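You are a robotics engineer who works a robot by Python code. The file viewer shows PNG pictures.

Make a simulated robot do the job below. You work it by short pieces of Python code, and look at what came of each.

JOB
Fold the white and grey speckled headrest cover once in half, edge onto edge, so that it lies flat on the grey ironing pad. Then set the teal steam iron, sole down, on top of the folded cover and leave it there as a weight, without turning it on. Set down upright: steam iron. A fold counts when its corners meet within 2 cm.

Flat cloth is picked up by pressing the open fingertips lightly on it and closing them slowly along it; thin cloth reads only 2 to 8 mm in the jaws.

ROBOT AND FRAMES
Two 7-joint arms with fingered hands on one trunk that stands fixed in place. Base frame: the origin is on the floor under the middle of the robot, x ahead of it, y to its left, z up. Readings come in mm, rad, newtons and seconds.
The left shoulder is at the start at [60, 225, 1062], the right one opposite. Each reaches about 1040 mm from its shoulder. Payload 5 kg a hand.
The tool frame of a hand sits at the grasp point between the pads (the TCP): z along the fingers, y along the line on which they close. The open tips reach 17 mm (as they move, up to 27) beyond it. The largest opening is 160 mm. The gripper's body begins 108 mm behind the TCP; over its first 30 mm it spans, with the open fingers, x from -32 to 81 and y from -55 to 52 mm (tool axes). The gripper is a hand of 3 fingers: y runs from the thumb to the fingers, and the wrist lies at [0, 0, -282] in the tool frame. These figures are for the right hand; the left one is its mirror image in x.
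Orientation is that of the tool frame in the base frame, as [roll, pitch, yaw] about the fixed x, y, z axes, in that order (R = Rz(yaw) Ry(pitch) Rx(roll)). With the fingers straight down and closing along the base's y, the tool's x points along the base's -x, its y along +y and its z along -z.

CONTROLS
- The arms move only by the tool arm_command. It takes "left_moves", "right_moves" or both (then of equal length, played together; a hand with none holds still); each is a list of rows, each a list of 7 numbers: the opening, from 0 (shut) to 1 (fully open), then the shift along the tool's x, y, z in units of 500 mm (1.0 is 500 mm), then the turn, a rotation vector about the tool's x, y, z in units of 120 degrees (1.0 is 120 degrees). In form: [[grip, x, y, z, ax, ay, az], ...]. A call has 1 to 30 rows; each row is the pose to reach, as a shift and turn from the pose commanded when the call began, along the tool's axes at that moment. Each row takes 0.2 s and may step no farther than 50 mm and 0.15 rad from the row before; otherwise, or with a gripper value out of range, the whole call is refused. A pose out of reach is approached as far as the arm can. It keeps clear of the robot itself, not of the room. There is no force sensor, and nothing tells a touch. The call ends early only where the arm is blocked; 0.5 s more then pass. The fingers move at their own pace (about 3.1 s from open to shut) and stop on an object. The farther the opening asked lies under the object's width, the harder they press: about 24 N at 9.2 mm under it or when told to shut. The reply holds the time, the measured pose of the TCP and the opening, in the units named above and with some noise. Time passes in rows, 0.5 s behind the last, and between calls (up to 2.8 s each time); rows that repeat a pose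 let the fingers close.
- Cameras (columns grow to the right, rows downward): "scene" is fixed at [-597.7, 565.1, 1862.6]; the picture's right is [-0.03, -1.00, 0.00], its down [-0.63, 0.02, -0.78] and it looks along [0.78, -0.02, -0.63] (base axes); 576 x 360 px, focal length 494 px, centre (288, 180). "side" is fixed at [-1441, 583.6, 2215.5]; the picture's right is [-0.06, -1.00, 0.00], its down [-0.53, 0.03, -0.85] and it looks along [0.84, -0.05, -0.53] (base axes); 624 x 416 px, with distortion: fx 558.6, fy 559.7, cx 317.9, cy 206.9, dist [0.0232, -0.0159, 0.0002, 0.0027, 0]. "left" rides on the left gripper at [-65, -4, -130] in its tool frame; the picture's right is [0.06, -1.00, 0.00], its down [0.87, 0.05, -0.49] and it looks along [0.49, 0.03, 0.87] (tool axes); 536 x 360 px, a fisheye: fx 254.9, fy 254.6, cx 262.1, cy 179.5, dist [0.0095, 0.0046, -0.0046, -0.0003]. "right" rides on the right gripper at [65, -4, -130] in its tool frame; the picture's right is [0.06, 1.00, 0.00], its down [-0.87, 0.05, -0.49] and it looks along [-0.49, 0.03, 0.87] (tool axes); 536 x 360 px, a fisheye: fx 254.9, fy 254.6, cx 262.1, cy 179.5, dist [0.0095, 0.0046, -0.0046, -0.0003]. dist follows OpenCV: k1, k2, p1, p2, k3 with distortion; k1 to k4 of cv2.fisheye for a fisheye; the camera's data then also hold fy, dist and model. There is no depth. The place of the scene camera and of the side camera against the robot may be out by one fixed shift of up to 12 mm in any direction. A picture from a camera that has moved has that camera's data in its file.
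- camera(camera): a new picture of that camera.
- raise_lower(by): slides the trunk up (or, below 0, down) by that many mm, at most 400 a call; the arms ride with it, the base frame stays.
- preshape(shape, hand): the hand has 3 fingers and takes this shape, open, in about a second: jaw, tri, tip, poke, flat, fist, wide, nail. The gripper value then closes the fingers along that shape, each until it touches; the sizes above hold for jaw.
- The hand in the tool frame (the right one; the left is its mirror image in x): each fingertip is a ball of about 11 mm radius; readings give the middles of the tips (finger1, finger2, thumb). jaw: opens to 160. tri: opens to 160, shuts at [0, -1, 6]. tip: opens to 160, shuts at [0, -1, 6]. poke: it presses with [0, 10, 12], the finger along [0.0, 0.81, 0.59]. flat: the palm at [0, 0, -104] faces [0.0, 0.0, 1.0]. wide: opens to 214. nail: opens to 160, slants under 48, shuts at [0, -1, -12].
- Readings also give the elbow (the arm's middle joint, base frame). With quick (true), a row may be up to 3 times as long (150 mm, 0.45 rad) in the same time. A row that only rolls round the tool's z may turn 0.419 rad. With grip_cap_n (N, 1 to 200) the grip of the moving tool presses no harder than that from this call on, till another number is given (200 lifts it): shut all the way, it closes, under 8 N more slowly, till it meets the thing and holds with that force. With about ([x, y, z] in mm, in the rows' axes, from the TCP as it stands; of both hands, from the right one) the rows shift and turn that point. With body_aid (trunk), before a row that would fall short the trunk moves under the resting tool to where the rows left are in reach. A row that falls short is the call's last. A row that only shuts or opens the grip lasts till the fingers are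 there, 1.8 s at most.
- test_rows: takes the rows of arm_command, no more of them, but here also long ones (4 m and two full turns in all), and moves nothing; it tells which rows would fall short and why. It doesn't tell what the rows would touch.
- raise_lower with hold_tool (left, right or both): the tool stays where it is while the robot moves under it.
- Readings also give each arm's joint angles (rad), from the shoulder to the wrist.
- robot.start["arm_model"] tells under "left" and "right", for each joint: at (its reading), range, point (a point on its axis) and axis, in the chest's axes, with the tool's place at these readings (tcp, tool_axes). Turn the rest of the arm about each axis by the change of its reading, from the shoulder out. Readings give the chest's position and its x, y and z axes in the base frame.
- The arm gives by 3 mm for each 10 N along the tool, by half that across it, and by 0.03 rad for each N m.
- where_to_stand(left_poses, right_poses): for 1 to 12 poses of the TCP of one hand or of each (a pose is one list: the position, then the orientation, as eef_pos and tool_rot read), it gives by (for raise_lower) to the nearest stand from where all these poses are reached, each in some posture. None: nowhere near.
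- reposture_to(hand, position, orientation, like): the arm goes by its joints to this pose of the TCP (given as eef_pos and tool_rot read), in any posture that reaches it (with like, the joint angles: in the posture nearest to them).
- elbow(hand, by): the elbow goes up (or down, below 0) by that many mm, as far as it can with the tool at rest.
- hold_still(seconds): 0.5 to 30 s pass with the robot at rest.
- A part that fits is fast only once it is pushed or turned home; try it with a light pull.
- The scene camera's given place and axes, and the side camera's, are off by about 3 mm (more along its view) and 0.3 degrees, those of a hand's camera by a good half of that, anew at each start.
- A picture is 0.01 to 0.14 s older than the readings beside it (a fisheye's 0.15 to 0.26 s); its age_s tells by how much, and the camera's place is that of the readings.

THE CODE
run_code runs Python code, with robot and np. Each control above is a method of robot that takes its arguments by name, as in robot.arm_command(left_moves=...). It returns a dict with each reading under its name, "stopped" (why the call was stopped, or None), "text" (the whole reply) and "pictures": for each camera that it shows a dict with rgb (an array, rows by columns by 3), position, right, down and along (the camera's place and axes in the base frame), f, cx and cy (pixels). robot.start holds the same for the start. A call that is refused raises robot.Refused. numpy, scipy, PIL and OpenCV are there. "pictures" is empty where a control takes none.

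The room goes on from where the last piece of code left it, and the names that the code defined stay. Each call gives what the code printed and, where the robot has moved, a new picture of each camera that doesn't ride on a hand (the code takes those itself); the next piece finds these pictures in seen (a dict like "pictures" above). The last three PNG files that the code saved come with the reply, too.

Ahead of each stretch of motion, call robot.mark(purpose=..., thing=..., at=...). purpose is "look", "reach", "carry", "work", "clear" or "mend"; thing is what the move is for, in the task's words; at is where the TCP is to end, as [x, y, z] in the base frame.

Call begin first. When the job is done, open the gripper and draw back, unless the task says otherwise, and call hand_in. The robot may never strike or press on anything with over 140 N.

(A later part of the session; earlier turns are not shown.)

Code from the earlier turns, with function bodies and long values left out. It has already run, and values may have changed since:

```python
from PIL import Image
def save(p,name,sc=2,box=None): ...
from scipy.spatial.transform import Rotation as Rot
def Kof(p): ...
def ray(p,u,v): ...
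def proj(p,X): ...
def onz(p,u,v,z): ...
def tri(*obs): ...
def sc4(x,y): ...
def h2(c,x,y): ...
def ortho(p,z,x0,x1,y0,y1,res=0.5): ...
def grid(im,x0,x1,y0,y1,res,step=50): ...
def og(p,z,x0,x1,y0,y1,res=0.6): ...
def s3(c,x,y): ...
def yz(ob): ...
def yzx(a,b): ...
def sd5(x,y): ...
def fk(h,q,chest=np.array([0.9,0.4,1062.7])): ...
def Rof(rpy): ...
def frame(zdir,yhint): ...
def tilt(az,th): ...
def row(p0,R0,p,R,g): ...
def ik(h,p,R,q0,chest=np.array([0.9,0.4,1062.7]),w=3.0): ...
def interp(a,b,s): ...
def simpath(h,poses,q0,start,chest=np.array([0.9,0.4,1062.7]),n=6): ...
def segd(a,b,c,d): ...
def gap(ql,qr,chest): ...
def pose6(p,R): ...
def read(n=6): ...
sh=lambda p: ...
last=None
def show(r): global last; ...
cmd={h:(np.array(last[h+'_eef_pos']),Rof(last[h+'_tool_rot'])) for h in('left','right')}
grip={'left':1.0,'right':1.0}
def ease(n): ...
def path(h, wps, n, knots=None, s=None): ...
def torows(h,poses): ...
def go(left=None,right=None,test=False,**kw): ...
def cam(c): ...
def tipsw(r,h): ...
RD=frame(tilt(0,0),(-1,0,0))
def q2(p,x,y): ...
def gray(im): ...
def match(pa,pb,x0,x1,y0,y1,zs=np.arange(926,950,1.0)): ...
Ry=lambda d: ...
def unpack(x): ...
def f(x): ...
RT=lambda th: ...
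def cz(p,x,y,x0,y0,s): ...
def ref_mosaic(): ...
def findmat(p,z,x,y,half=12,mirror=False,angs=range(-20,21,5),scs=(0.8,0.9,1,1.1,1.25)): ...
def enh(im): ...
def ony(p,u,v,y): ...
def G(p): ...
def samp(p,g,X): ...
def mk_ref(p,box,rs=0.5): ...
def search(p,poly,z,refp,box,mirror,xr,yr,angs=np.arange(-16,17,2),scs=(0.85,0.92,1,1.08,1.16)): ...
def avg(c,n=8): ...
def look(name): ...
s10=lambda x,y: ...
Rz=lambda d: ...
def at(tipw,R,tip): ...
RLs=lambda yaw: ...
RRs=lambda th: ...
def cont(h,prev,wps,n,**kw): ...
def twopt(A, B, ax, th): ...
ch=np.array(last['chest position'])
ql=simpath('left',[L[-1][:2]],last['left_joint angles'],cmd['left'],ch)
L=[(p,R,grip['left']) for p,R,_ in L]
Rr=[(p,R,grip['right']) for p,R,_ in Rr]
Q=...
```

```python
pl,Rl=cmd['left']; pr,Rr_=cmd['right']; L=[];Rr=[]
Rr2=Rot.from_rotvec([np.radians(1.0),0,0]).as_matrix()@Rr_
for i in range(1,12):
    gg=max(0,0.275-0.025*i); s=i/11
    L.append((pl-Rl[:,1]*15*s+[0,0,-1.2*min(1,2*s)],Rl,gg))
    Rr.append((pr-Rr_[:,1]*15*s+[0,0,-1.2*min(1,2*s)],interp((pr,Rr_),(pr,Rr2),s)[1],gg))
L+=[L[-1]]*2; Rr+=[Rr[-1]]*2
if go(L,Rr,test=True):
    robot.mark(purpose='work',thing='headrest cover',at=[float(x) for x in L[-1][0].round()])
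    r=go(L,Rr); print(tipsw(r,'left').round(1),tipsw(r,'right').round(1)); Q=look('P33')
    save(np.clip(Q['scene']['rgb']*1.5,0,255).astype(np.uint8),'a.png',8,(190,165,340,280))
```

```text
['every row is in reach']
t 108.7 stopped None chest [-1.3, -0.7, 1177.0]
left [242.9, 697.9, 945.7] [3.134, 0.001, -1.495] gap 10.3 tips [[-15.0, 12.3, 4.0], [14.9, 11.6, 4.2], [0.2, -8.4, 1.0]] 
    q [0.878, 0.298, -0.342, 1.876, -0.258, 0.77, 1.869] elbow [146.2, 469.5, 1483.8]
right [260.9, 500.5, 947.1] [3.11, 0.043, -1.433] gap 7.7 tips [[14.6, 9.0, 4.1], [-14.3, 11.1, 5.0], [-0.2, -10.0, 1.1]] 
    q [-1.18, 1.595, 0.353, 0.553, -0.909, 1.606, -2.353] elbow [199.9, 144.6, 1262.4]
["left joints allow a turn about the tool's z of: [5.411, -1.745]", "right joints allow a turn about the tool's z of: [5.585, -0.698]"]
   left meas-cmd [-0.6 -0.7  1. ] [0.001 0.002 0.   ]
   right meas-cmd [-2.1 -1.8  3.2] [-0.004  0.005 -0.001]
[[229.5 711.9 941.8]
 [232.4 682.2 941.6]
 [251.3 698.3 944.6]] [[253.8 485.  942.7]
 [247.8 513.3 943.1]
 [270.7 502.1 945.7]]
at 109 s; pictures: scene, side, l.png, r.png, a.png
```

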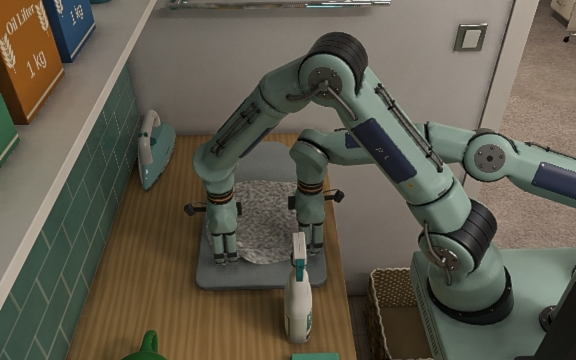

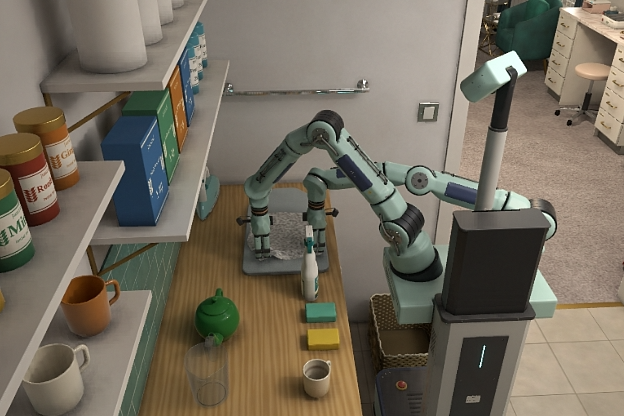

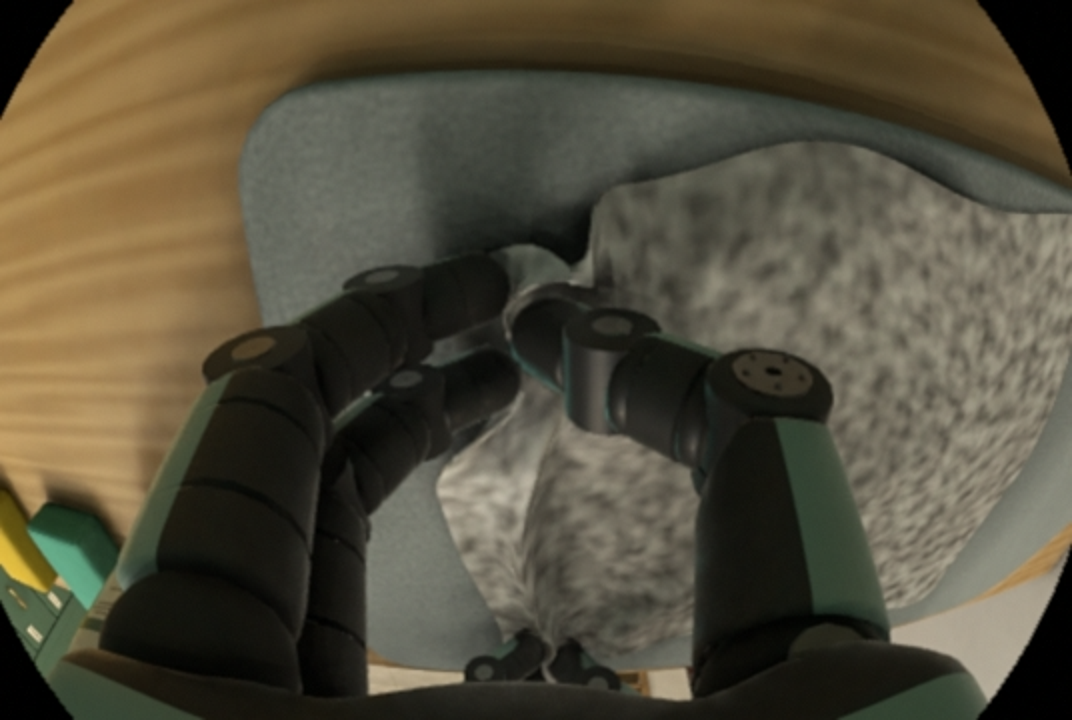

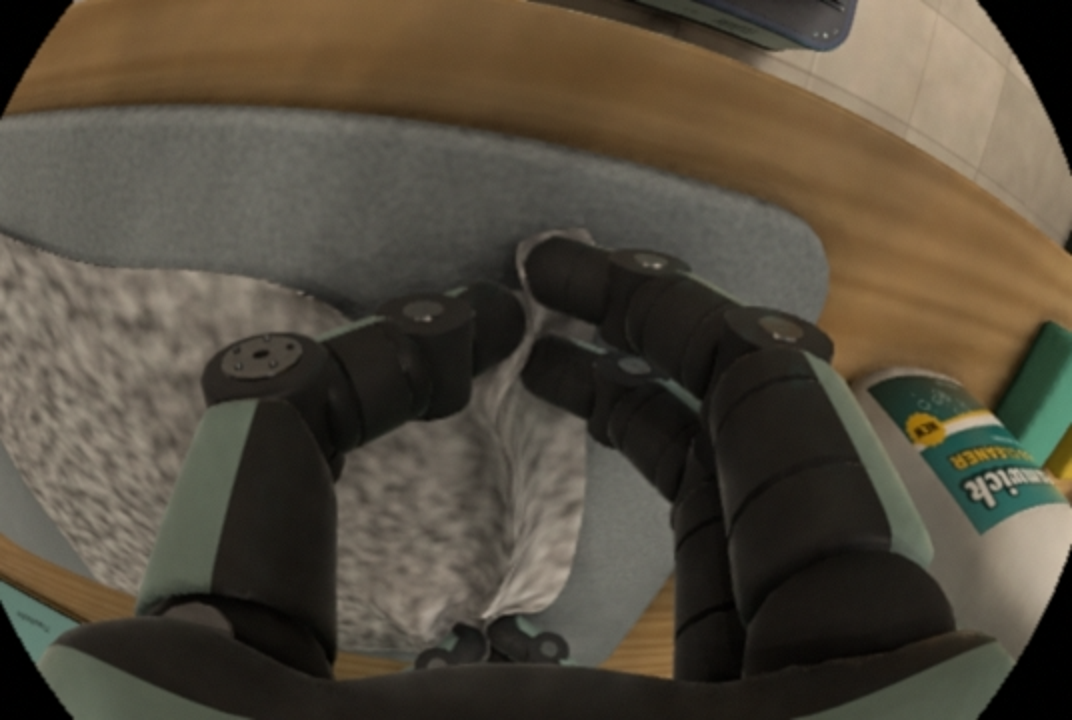

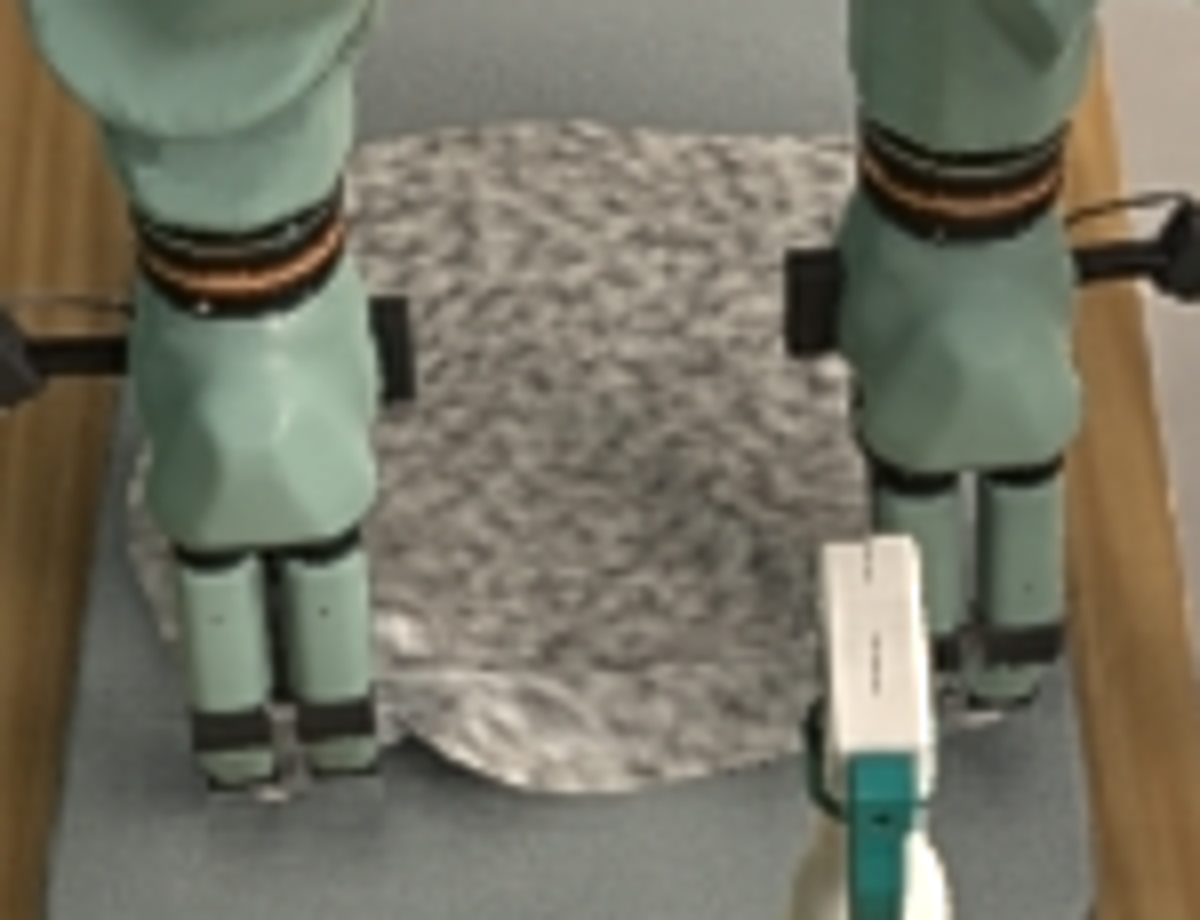

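```python
L=path('left',[((255,700,985),Rz(3)@RD,0),((290,702,1110),RD,0)],14)
Rr=path('right',[((268,499,985),Rz(6)@RT(8),0),((285,495,1110),RT(17),0)],14)
for k in (3,7,13):
    ql=simpath('left',[L[k][:2]],last['left_joint angles'],cmd['left'],ch); qr=simpath('right',[Rr[k][:2]],last['right_joint angles'],cmd['right'],ch); print(gap(ql,qr,ch).min())
if go(L,Rr,test=True) and gap(ql,qr,ch).min()>120:
    robot.mark(purpose='work',thing='headrest cover',at=[290,702,1110])
    r=go(L,Rr); Q=look('P34')
    print(gap(r['left_joint angles'],r['right_joint angles'],ch).min())
    save(np.clip(Q['scene']['rgb']*1.5,0,255).astype(np.uint8),'a.png',7,(185,130,345,280))
```

```text
left [252. 700. 976.] err 0.0 q [ 0.85  0.25 -0.34  1.85 -0.3   0.85  1.85] elbow [ 140.  460. 1495.] wrist [ 252.  700. 1258.]
right [266. 500. 972.] err 0.0 q [-1.13  1.46  0.38  0.79 -0.88  1.42 -2.2 ] elbow [ 219.  121. 1311.] wrist [ 271.  468. 1252.]
156.0
left [ 271.  701. 1043.] err 0.0 q [ 0.79  0.17 -0.33  1.76 -0.41  1.06  1.83] elbow [ 125.  437. 1513.] wrist [ 271.  701. 1325.]
right [ 275.  497. 1039.] err 0.0 q [-1.08  1.3   0.41  0.96 -0.85  1.29 -2.07] elbow [ 234.   86. 1368.] wrist [ 277.  434. 1313.]
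170.0
left [ 290.  702. 1110.] err 0.0 q [ 0.74  0.12 -0.31  1.65 -0.51  1.27  1.79] elbow [ 115.  422. 1524.] wrist [ 290.  702. 1392.]
right [ 285.  495. 1110.] err 0.0 q [-1.07  1.2   0.43  0.96 -0.83  1.31 -2.04] elbow [ 234.   62. 1402.] wrist [ 285.  413. 1379.]
179.0
['every row is in reach']
t 115.0 stopped None chest [-0.8, -0.2, 1176.9]
left [289.5, 701.5, 1110.2] [-3.137, -0.003, -1.57] gap 4.2 tips [[-14.9, 10.9, 4.5], [15.2, 10.9, 5.0], [0.1, -7.0, 2.1]] 
    q [0.721, 0.12, -0.339, 1.644, -0.497, 1.274, 1.787] elbow [116.3, 422.8, 1525.7]
right [284.2, 495.0, 1110.7] [-3.14, 0.291, -1.567] gap 7.1 tips [[15.2, 9.3, 4.1], [-14.3, 11.1, 5.0], [0.1, -9.4, 1.9]] 
    q [-1.072, 1.197, 0.419, 0.953, -0.827, 1.325, -2.056] elbow [229.8, 62.2, 1401.7]
["left joints allow a turn about the tool's z of: [4.887, -1.222]", "right joints allow a turn about the tool's z of: [5.76, -1.047]"]
   left meas-cmd [-0.5 -0.5  0.2] [-0.003 -0.005  0.001]
   right meas-cmd [-0.8  0.   0.7] [-0.006 -0.002  0.003]
178.0
at 115 s; pictures: scene, side, l.png, r.png, a.png
```

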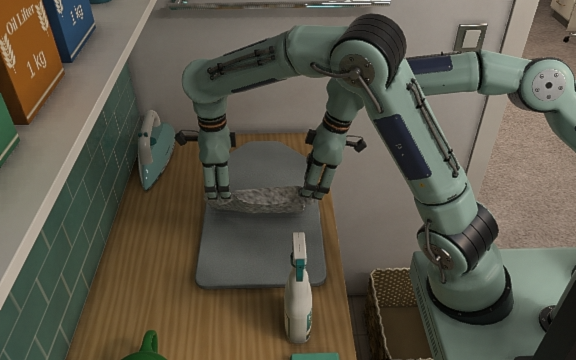

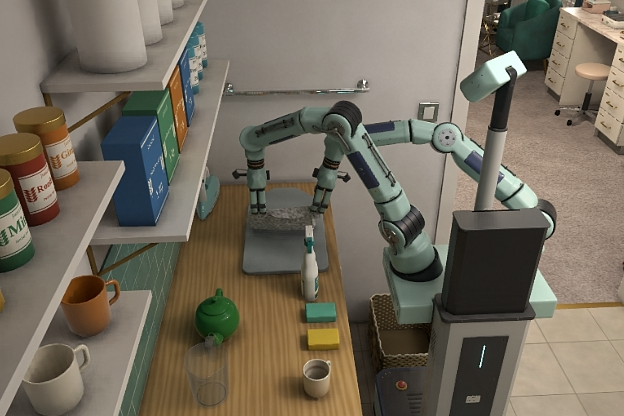

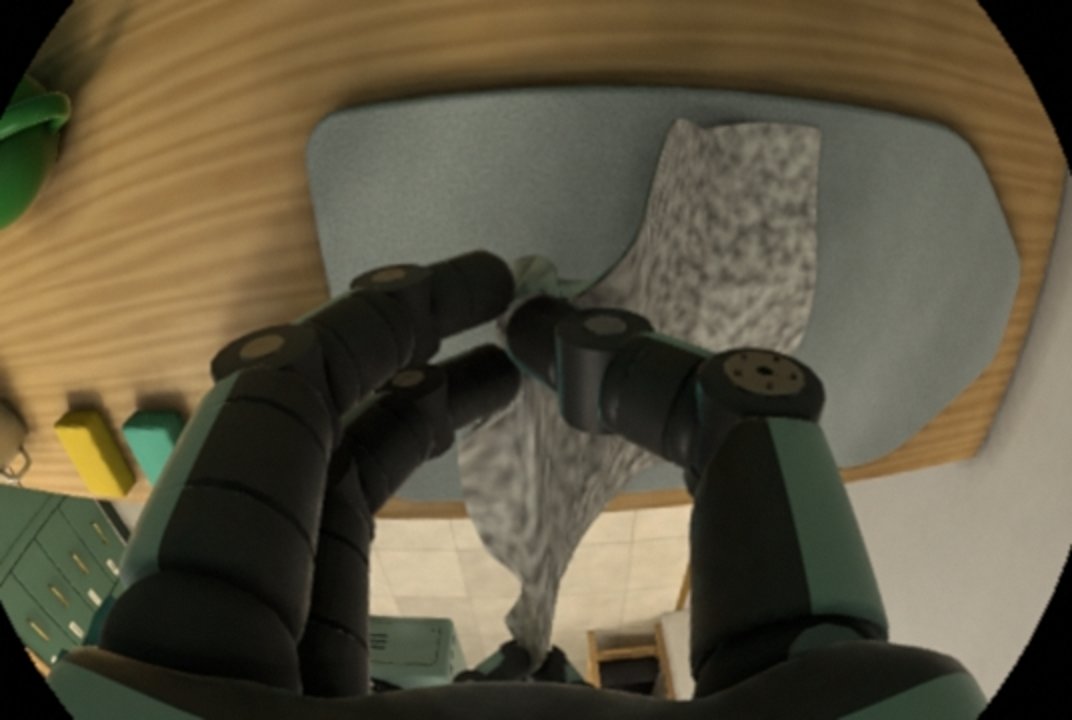

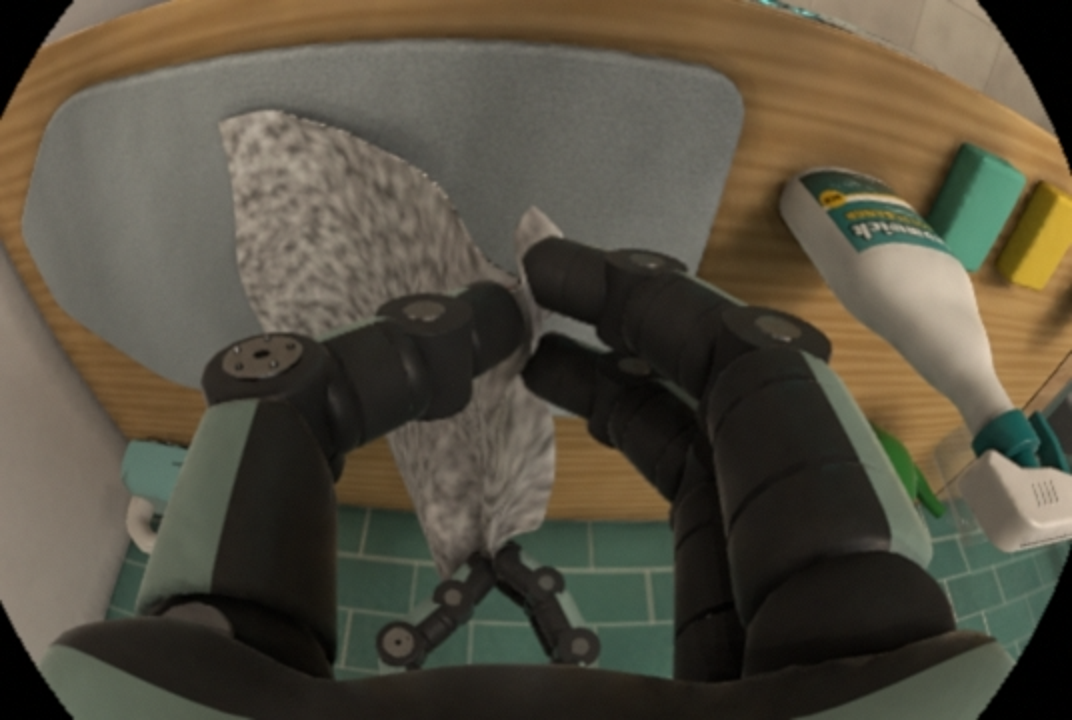

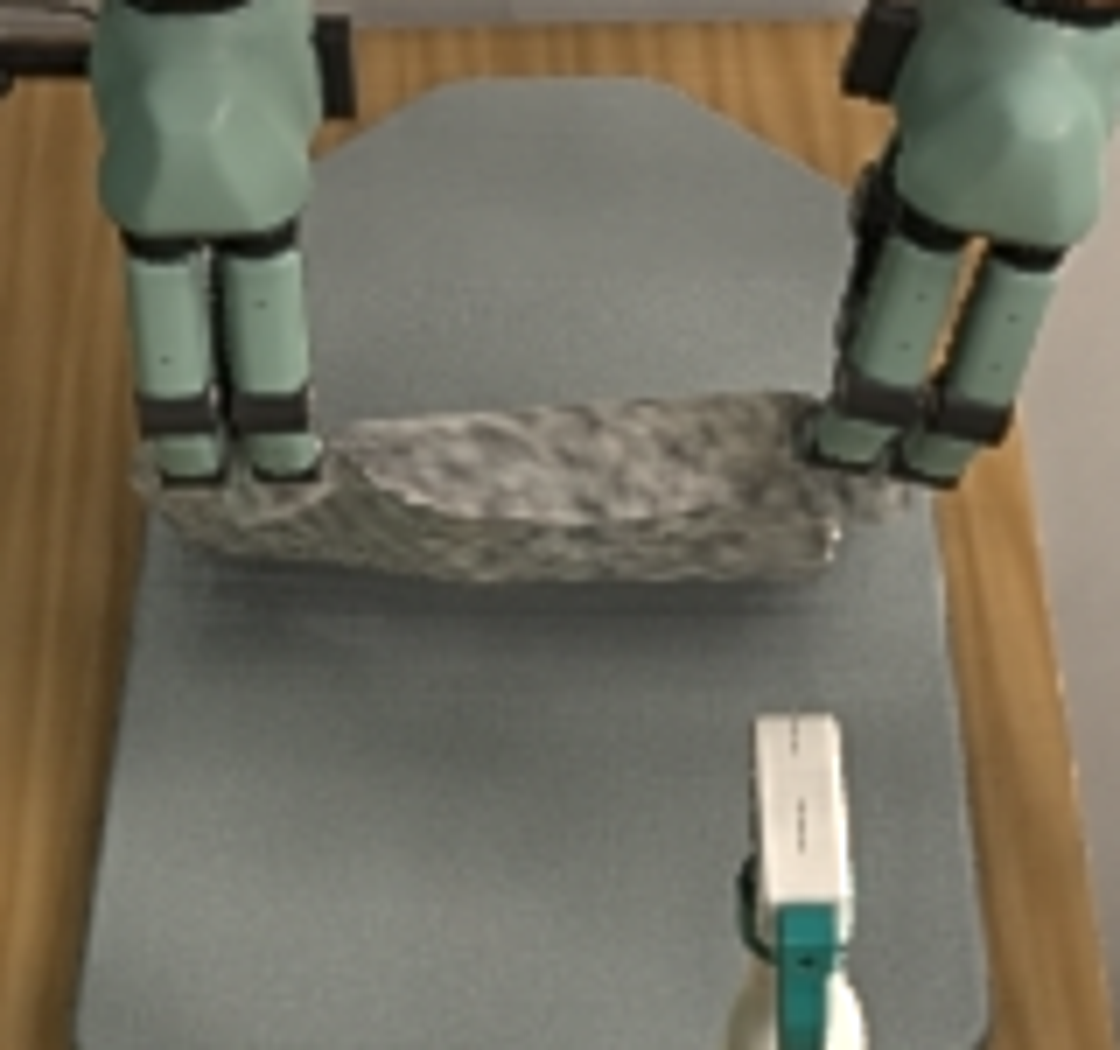

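```python
print(cmd,grip)
print({k:v for k,v in last.items() if k not in('pictures','text')})
look('P35')
```

```text
{'left': (array([ 290.,  702., 1110.]), array([[-5.36645593e-18, -1.00000000e+00, -1.57422826e-17],
       [-1.00000000e+00,  1.94520984e-17,  9.82080870e-19],
       [-3.80680945e-19, -1.52674427e-17, -1.00000000e+00]])), 'right': (array([ 285.,  495., 1110.]), array([[ 1.31891754e-17, -1.00000000e+00,  1.43314659e-17],
       [-9.56304756e-01, -3.13706496e-17,  2.92371705e-01],
       [-2.92371705e-01, -2.93333181e-17, -9.56304756e-01]]))} {'left': 0.0, 'right': 0.0}
{'stopped': None, 't': 115.0, 'left_eef_pos': [289.5, 701.5, 1110.2], 'left_tool_rot': [-3.137, -0.003, -1.57], 'left_finger_gap': 4.2, 'left_shape': 'jaw', 'left_fingertips': [[-14.9, 10.9, 4.5], [15.2, 10.9, 5.0], [0.1, -7.0, 2.1]], 'left_joint angles': [0.721, 0.12, -0.339, 1.644, -0.497, 1.274, 1.787], 'left_elbow': [116.3, 422.8, 1525.7], 'right_eef_pos': [284.2, 495.0, 1110.7], 'right_tool_rot': [-3.14, 0.291, -1.567], 'right_finger_gap': 7.1, 'right_shape': 'jaw', 'right_fingertips': [[15.2, 9.3, 4.1], [-14.3, 11.1, 5.0], [0.1, -9.4, 1.9]], 'right_joint angles': [-1.072, 1.197, 0.419, 0.953, -0.827, 1.325, -2.056], 'right_elbow': [229.8, 62.2, 1401.7], "left joints allow a turn about the tool's z of": [4.887, -1.222], "right joints allow a turn about the tool's z of": [5.76, -1.047], 'trunk travel left (down, up)': [-565.0, 25.0], 'chest position': [-0.8, -0.2, 1176.9], 'chest axes': [[1.0, 0.0, -0.0001], [0.0, 1.0, -0.0003], [0.0001, 0.0003, 1.0]]}
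at 118 s; pictures: l.png, r.png, a.png
```

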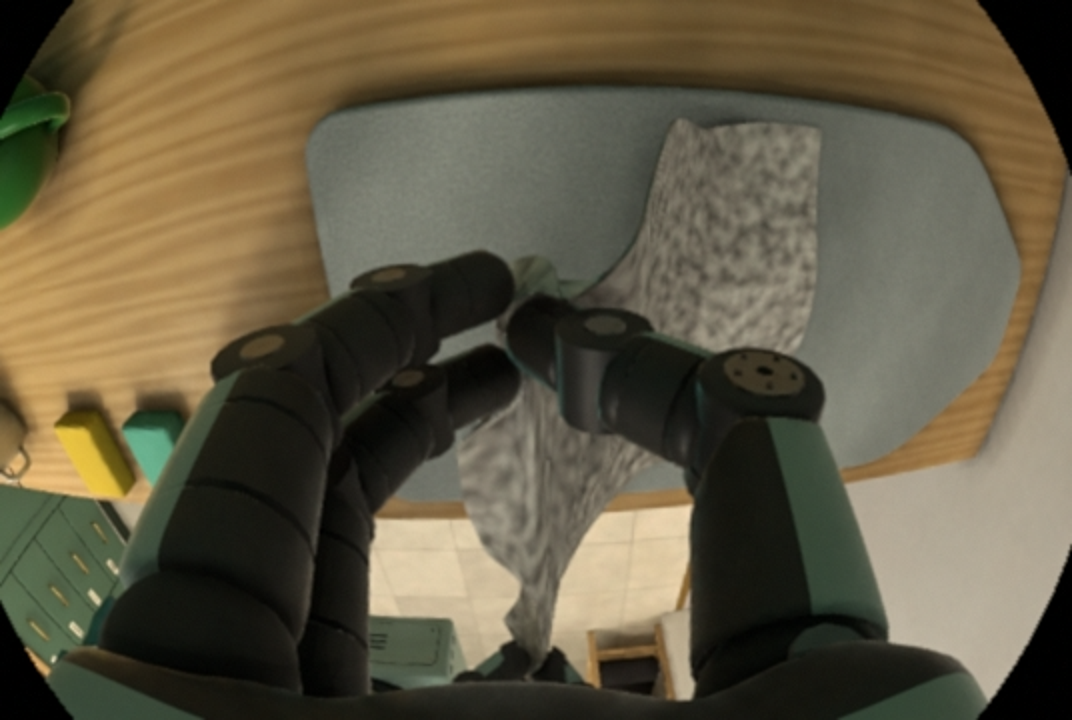

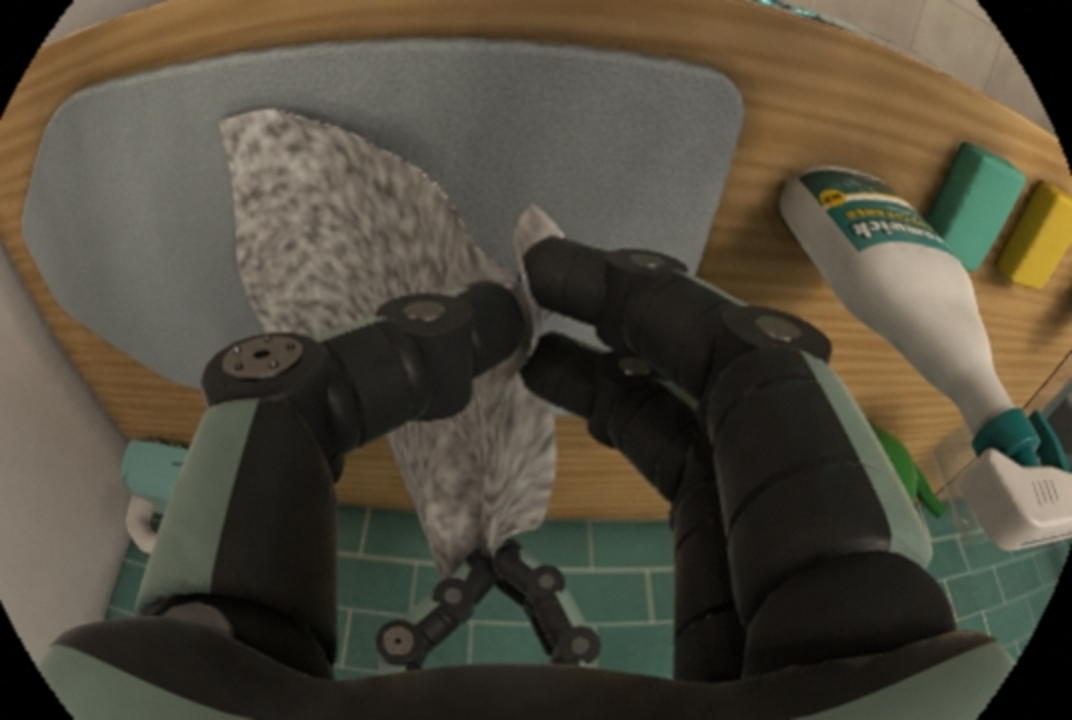

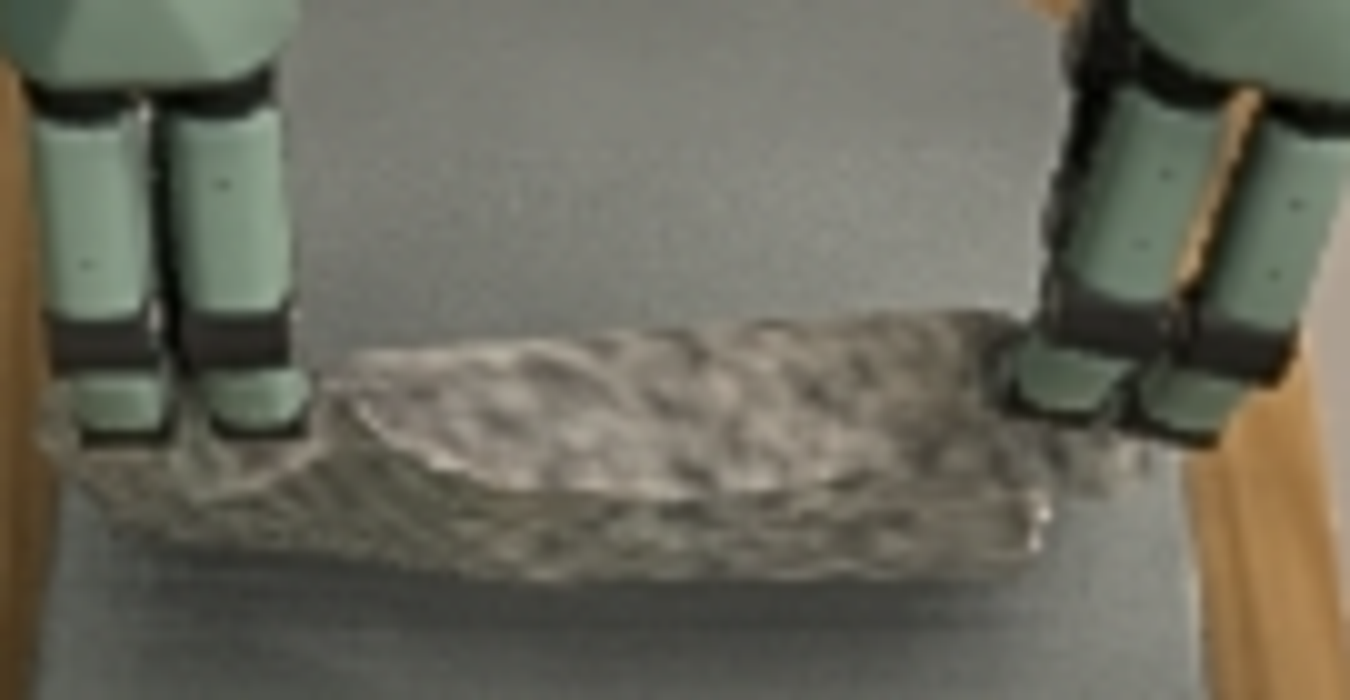

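```python
ql=np.array(last['left_joint angles']); qr=np.array(last['right_joint angles'])
print(gap(ql,qr,ch))
Lw=[(np.array([275,702,1190.]),RD),(np.array([265,702,1265.]),RD),(np.array([330,702,1180.]),RD),(np.array([440,702,1060.]),RD),(np.array([380,702,1010.]),RD),(np.array([320,702,950.]),RD)]
Rw=[(np.array([272,495,1190.]),RT(21)),(np.array([265,495,1265.]),RT(25)),(np.array([330,495,1180.]),RT(24)),(np.array([440,495,1060.]),RT(22)),(np.array([380,495,1010.]),RT(17)),(np.array([320,495,950.]),RT(8))]
sl,sr=cmd['left'],cmd['right']
for a,b in zip(Lw,Rw):
    ql=simpath('left',[a],ql,sl,ch); qr=simpath('right',[b],qr,sr,ch); sl,sr=a,b
    print('gap',gap(ql,qr,ch).min())
save(P35['side'],'b.png',2); save(P35['scene'],'c.png',2)
```

```text
[[316. 291. 328.]
 [296. 178. 195.]
 [397. 180. 180.]
 [643. 289. 207.]]
left [ 275.  702. 1190.] err 0.0 q [ 0.7   0.04 -0.33  1.53 -0.62  1.52  1.69] elbow [  93.  404. 1537.] wrist [ 275.  702. 1472.]
right [ 272.  495. 1190.] err 0.0 q [-1.09  1.1   0.44  0.93 -0.82  1.38 -2.07] elbow [ 221.   43. 1433.] wrist [ 272.  394. 1453.]
gap 171.0
left [ 265.  702. 1265.] err 0.0 q [ 0.69  0.01 -0.32  1.36 -0.74  1.78  1.57] elbow [  84.  396. 1541.] wrist [ 265.  702. 1547.]
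right [ 265.  495. 1265.] err 0.0 q [-1.11  1.05  0.46  0.84 -0.82  1.47 -2.12] elbow [ 209.   32. 1450.] wrist [ 265.  376. 1520.]
gap 167.0
left [ 330.  702. 1180.] err 0.0 q [ 0.66  0.13 -0.29  1.45 -0.62  1.53  1.77] elbow [ 123.  419. 1524.] wrist [ 330.  702. 1462.]
right [ 330.  495. 1180.] err 0.0 q [-1.    1.13  0.46  0.92 -0.8   1.31 -2.13] elbow [ 251.   34. 1420.] wrist [ 330.  380. 1437.]
gap 202.0
left [ 440.  702. 1060.] err 0.0 q [ 0.63  0.41 -0.25  1.39 -0.51  1.3   1.98] elbow [ 211.  461. 1467.] wrist [ 440.  702. 1342.]
right [ 440.  495. 1060.] err 0.0 q [-0.89  1.37  0.43  0.7  -0.82  1.3  -2.32] elbow [ 300.   63. 1328.] wrist [ 440.  389. 1321.]
gap 207.0
left [ 380.  702. 1010.] err 0.0 q [ 0.71  0.36 -0.26  1.59 -0.43  1.08  1.98] elbow [ 188.  465. 1475.] wrist [ 380.  702. 1292.]
right [ 380.  495. 1010.] err 0.0 q [-0.95  1.37  0.4   0.85 -0.83  1.22 -2.16] elbow [ 281.   75. 1332.] wrist [ 380.  413. 1279.]
gap 207.0
left [320. 702. 950.] err 0.0 q [ 0.82  0.37 -0.26  1.75 -0.34  0.86  1.94] elbow [ 176.  479. 1468.] wrist [ 320.  702. 1232.]
right [320. 495. 950.] err 0.0 q [-1.07  1.49  0.35  0.76 -0.86  1.35 -2.13] elbow [ 242.  115. 1296.] wrist [ 320.  456. 1229.]
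gap 182.0
at 118 s; pictures: b.png, c.png
```

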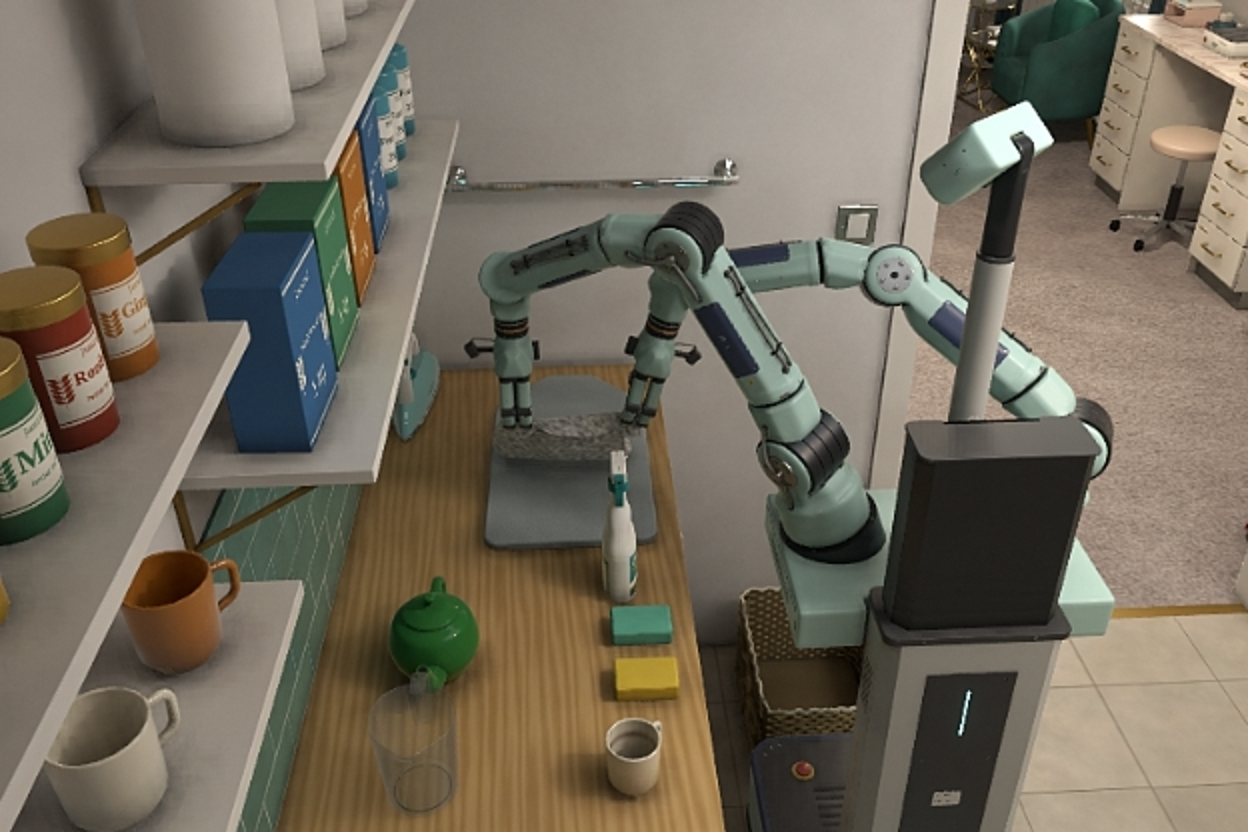

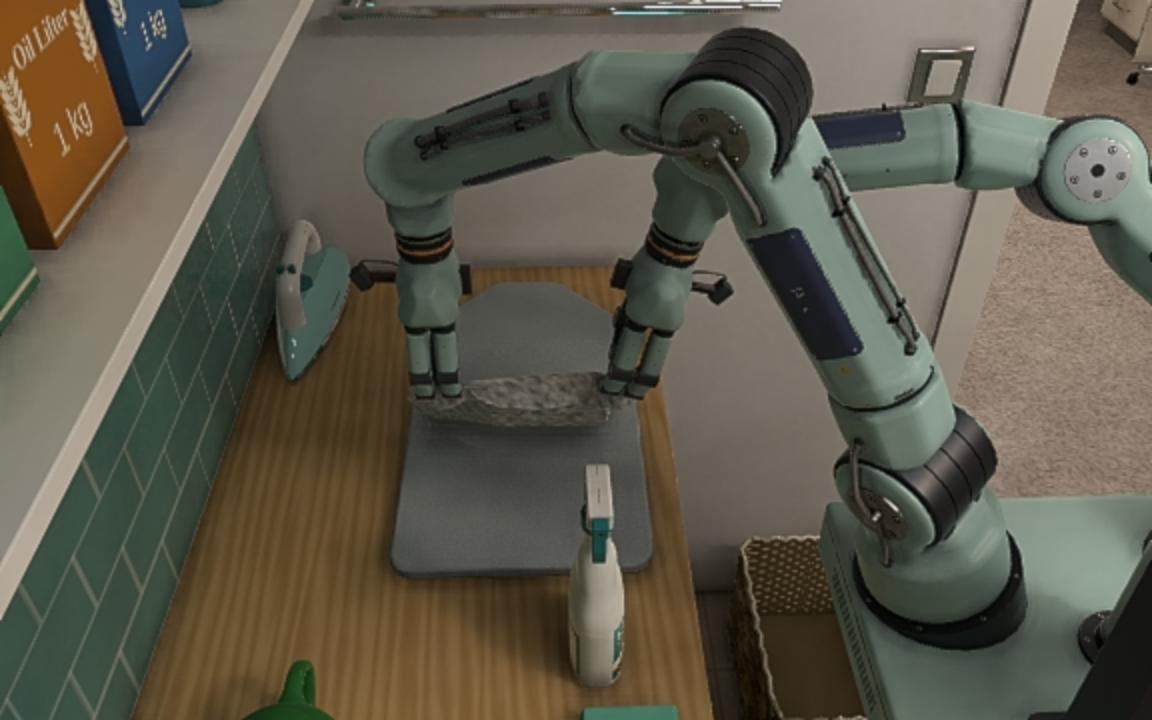

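```python
L=path('left',[((275,702,1190.),RD,0),((265,702,1265.),RD,0)],12)
Rr=path('right',[((272,495,1190.),RT(21),0),((265,495,1265.),RT(25),0)],12)
if go(L,Rr,test=True):
    robot.mark(purpose='work',thing='headrest cover',at=[265,702,1265])
    r=go(L,Rr)
    look('P36'); save(np.clip(P36['scene']['rgb']*1.5,0,255).astype(np.uint8),'a.png',7,(180,110,360,235))
```

```text
['every row is in reach']
t 120.9 stopped None chest [-0.7, -0.4, 1176.9]
left [265.0, 701.0, 1265.4] [-3.137, -0.003, -1.57] gap 4.2 tips [[-14.9, 10.9, 4.5], [15.2, 10.9, 5.0], [0.1, -7.0, 2.1]] 
    q [0.677, 0.01, -0.333, 1.354, -0.731, 1.785, 1.567] elbow [84.1, 396.0, 1540.3]
right [266.1, 495.2, 1264.3] [3.138, 0.435, -1.57] gap 7.0 tips [[15.2, 9.3, 4.1], [-14.3, 11.1, 5.0], [0.1, -9.4, 1.9]] 
    q [-1.11, 1.052, 0.45, 0.829, -0.81, 1.473, -2.126] elbow [206.4, 33.2, 1449.9]
["left joints allow a turn about the tool's z of: [4.538, -1.396]", "right joints allow a turn about the tool's z of: [5.76, -0.873]"]
   left meas-cmd [ 0.  -1.   0.4] [-0.003 -0.005  0.001]
   right meas-cmd [ 1.1  0.2 -0.7] [-0.001  0.003  0.002]
at 121 s; pictures: scene, side, l.png, r.png, a.png
```

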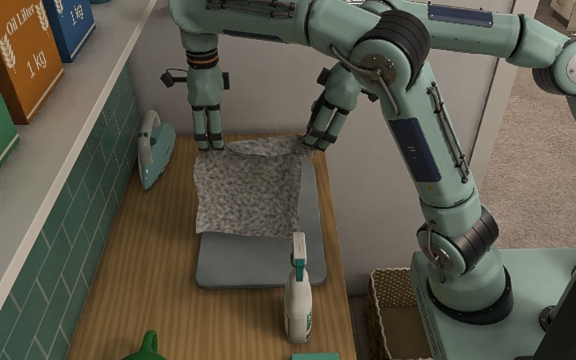

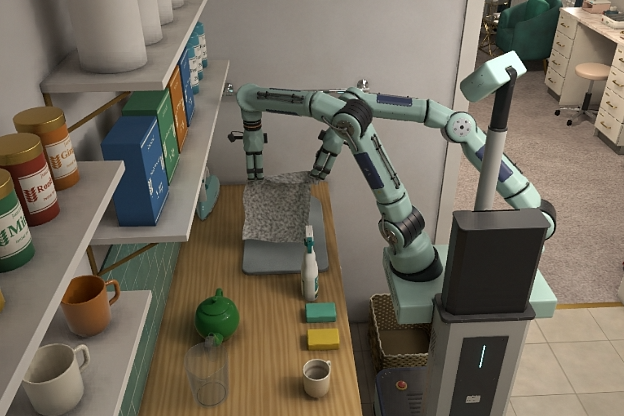

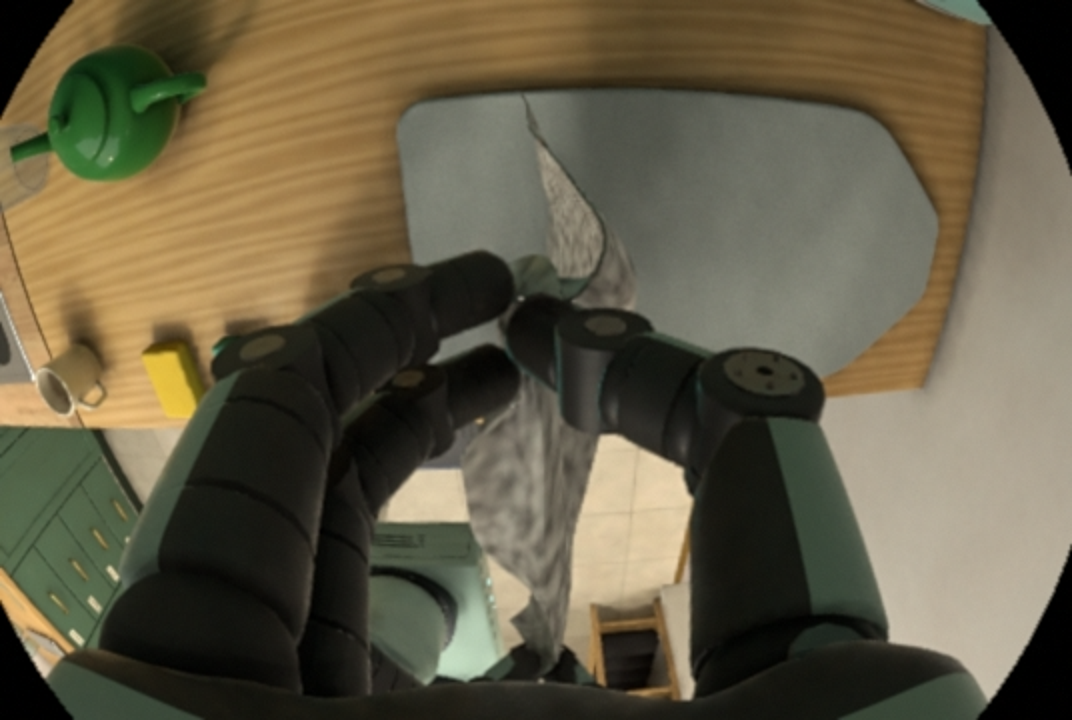

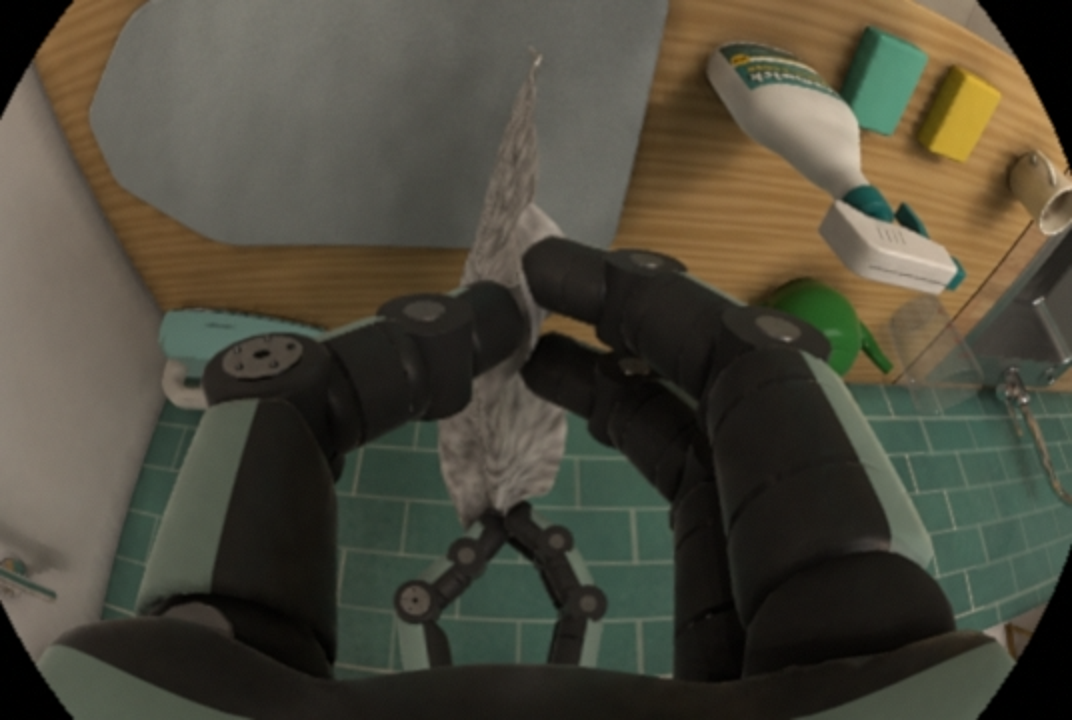

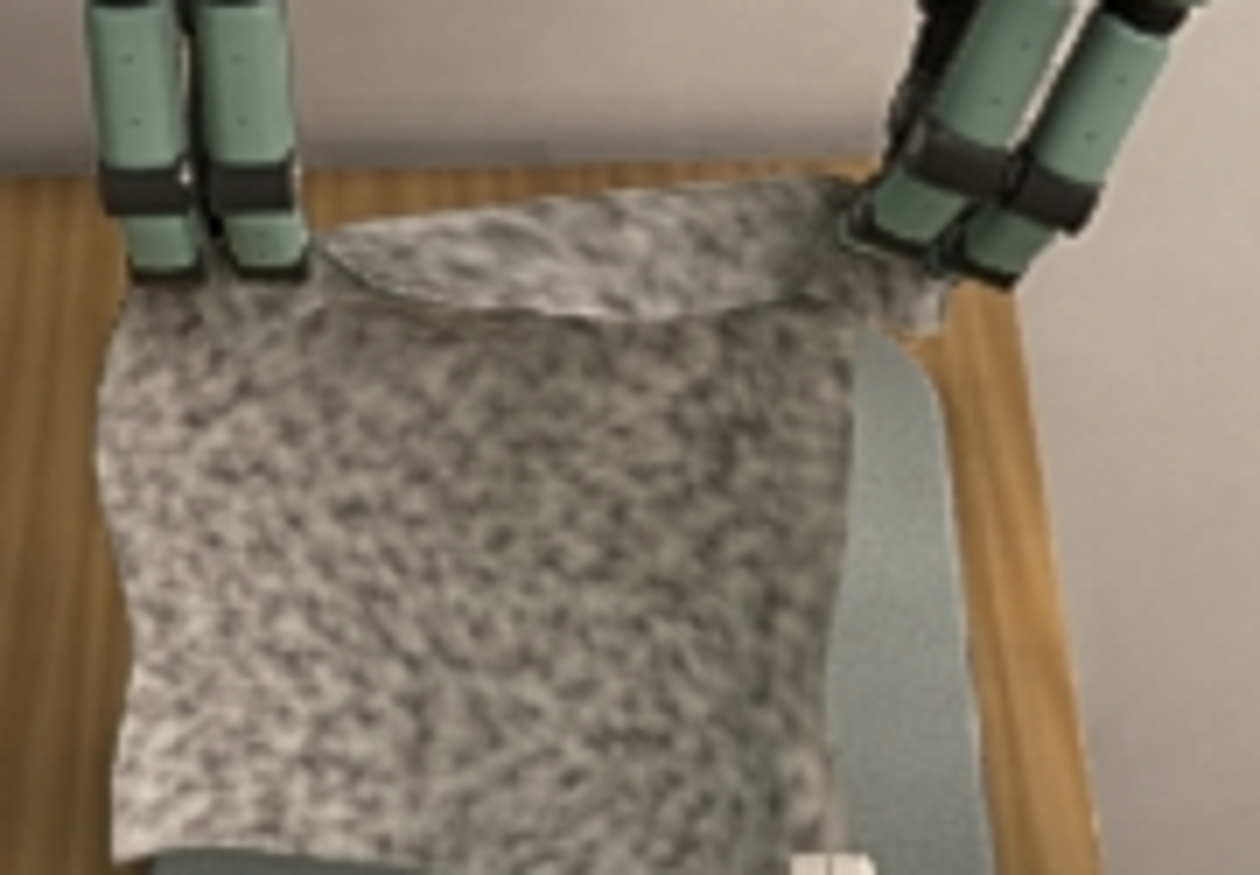

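```python
Q=P36
save(np.clip(Q['scene']['rgb']*1.5,0,255).astype(np.uint8),'a.png',10,(185,205,320,260))
save(Q['left'],'l.png',8,(230,30,330,160)); save(Q['right'],'r.png',8,(220,10,320,140))
```

```text
at 121 s; pictures: a.png, l.png, r.png
```

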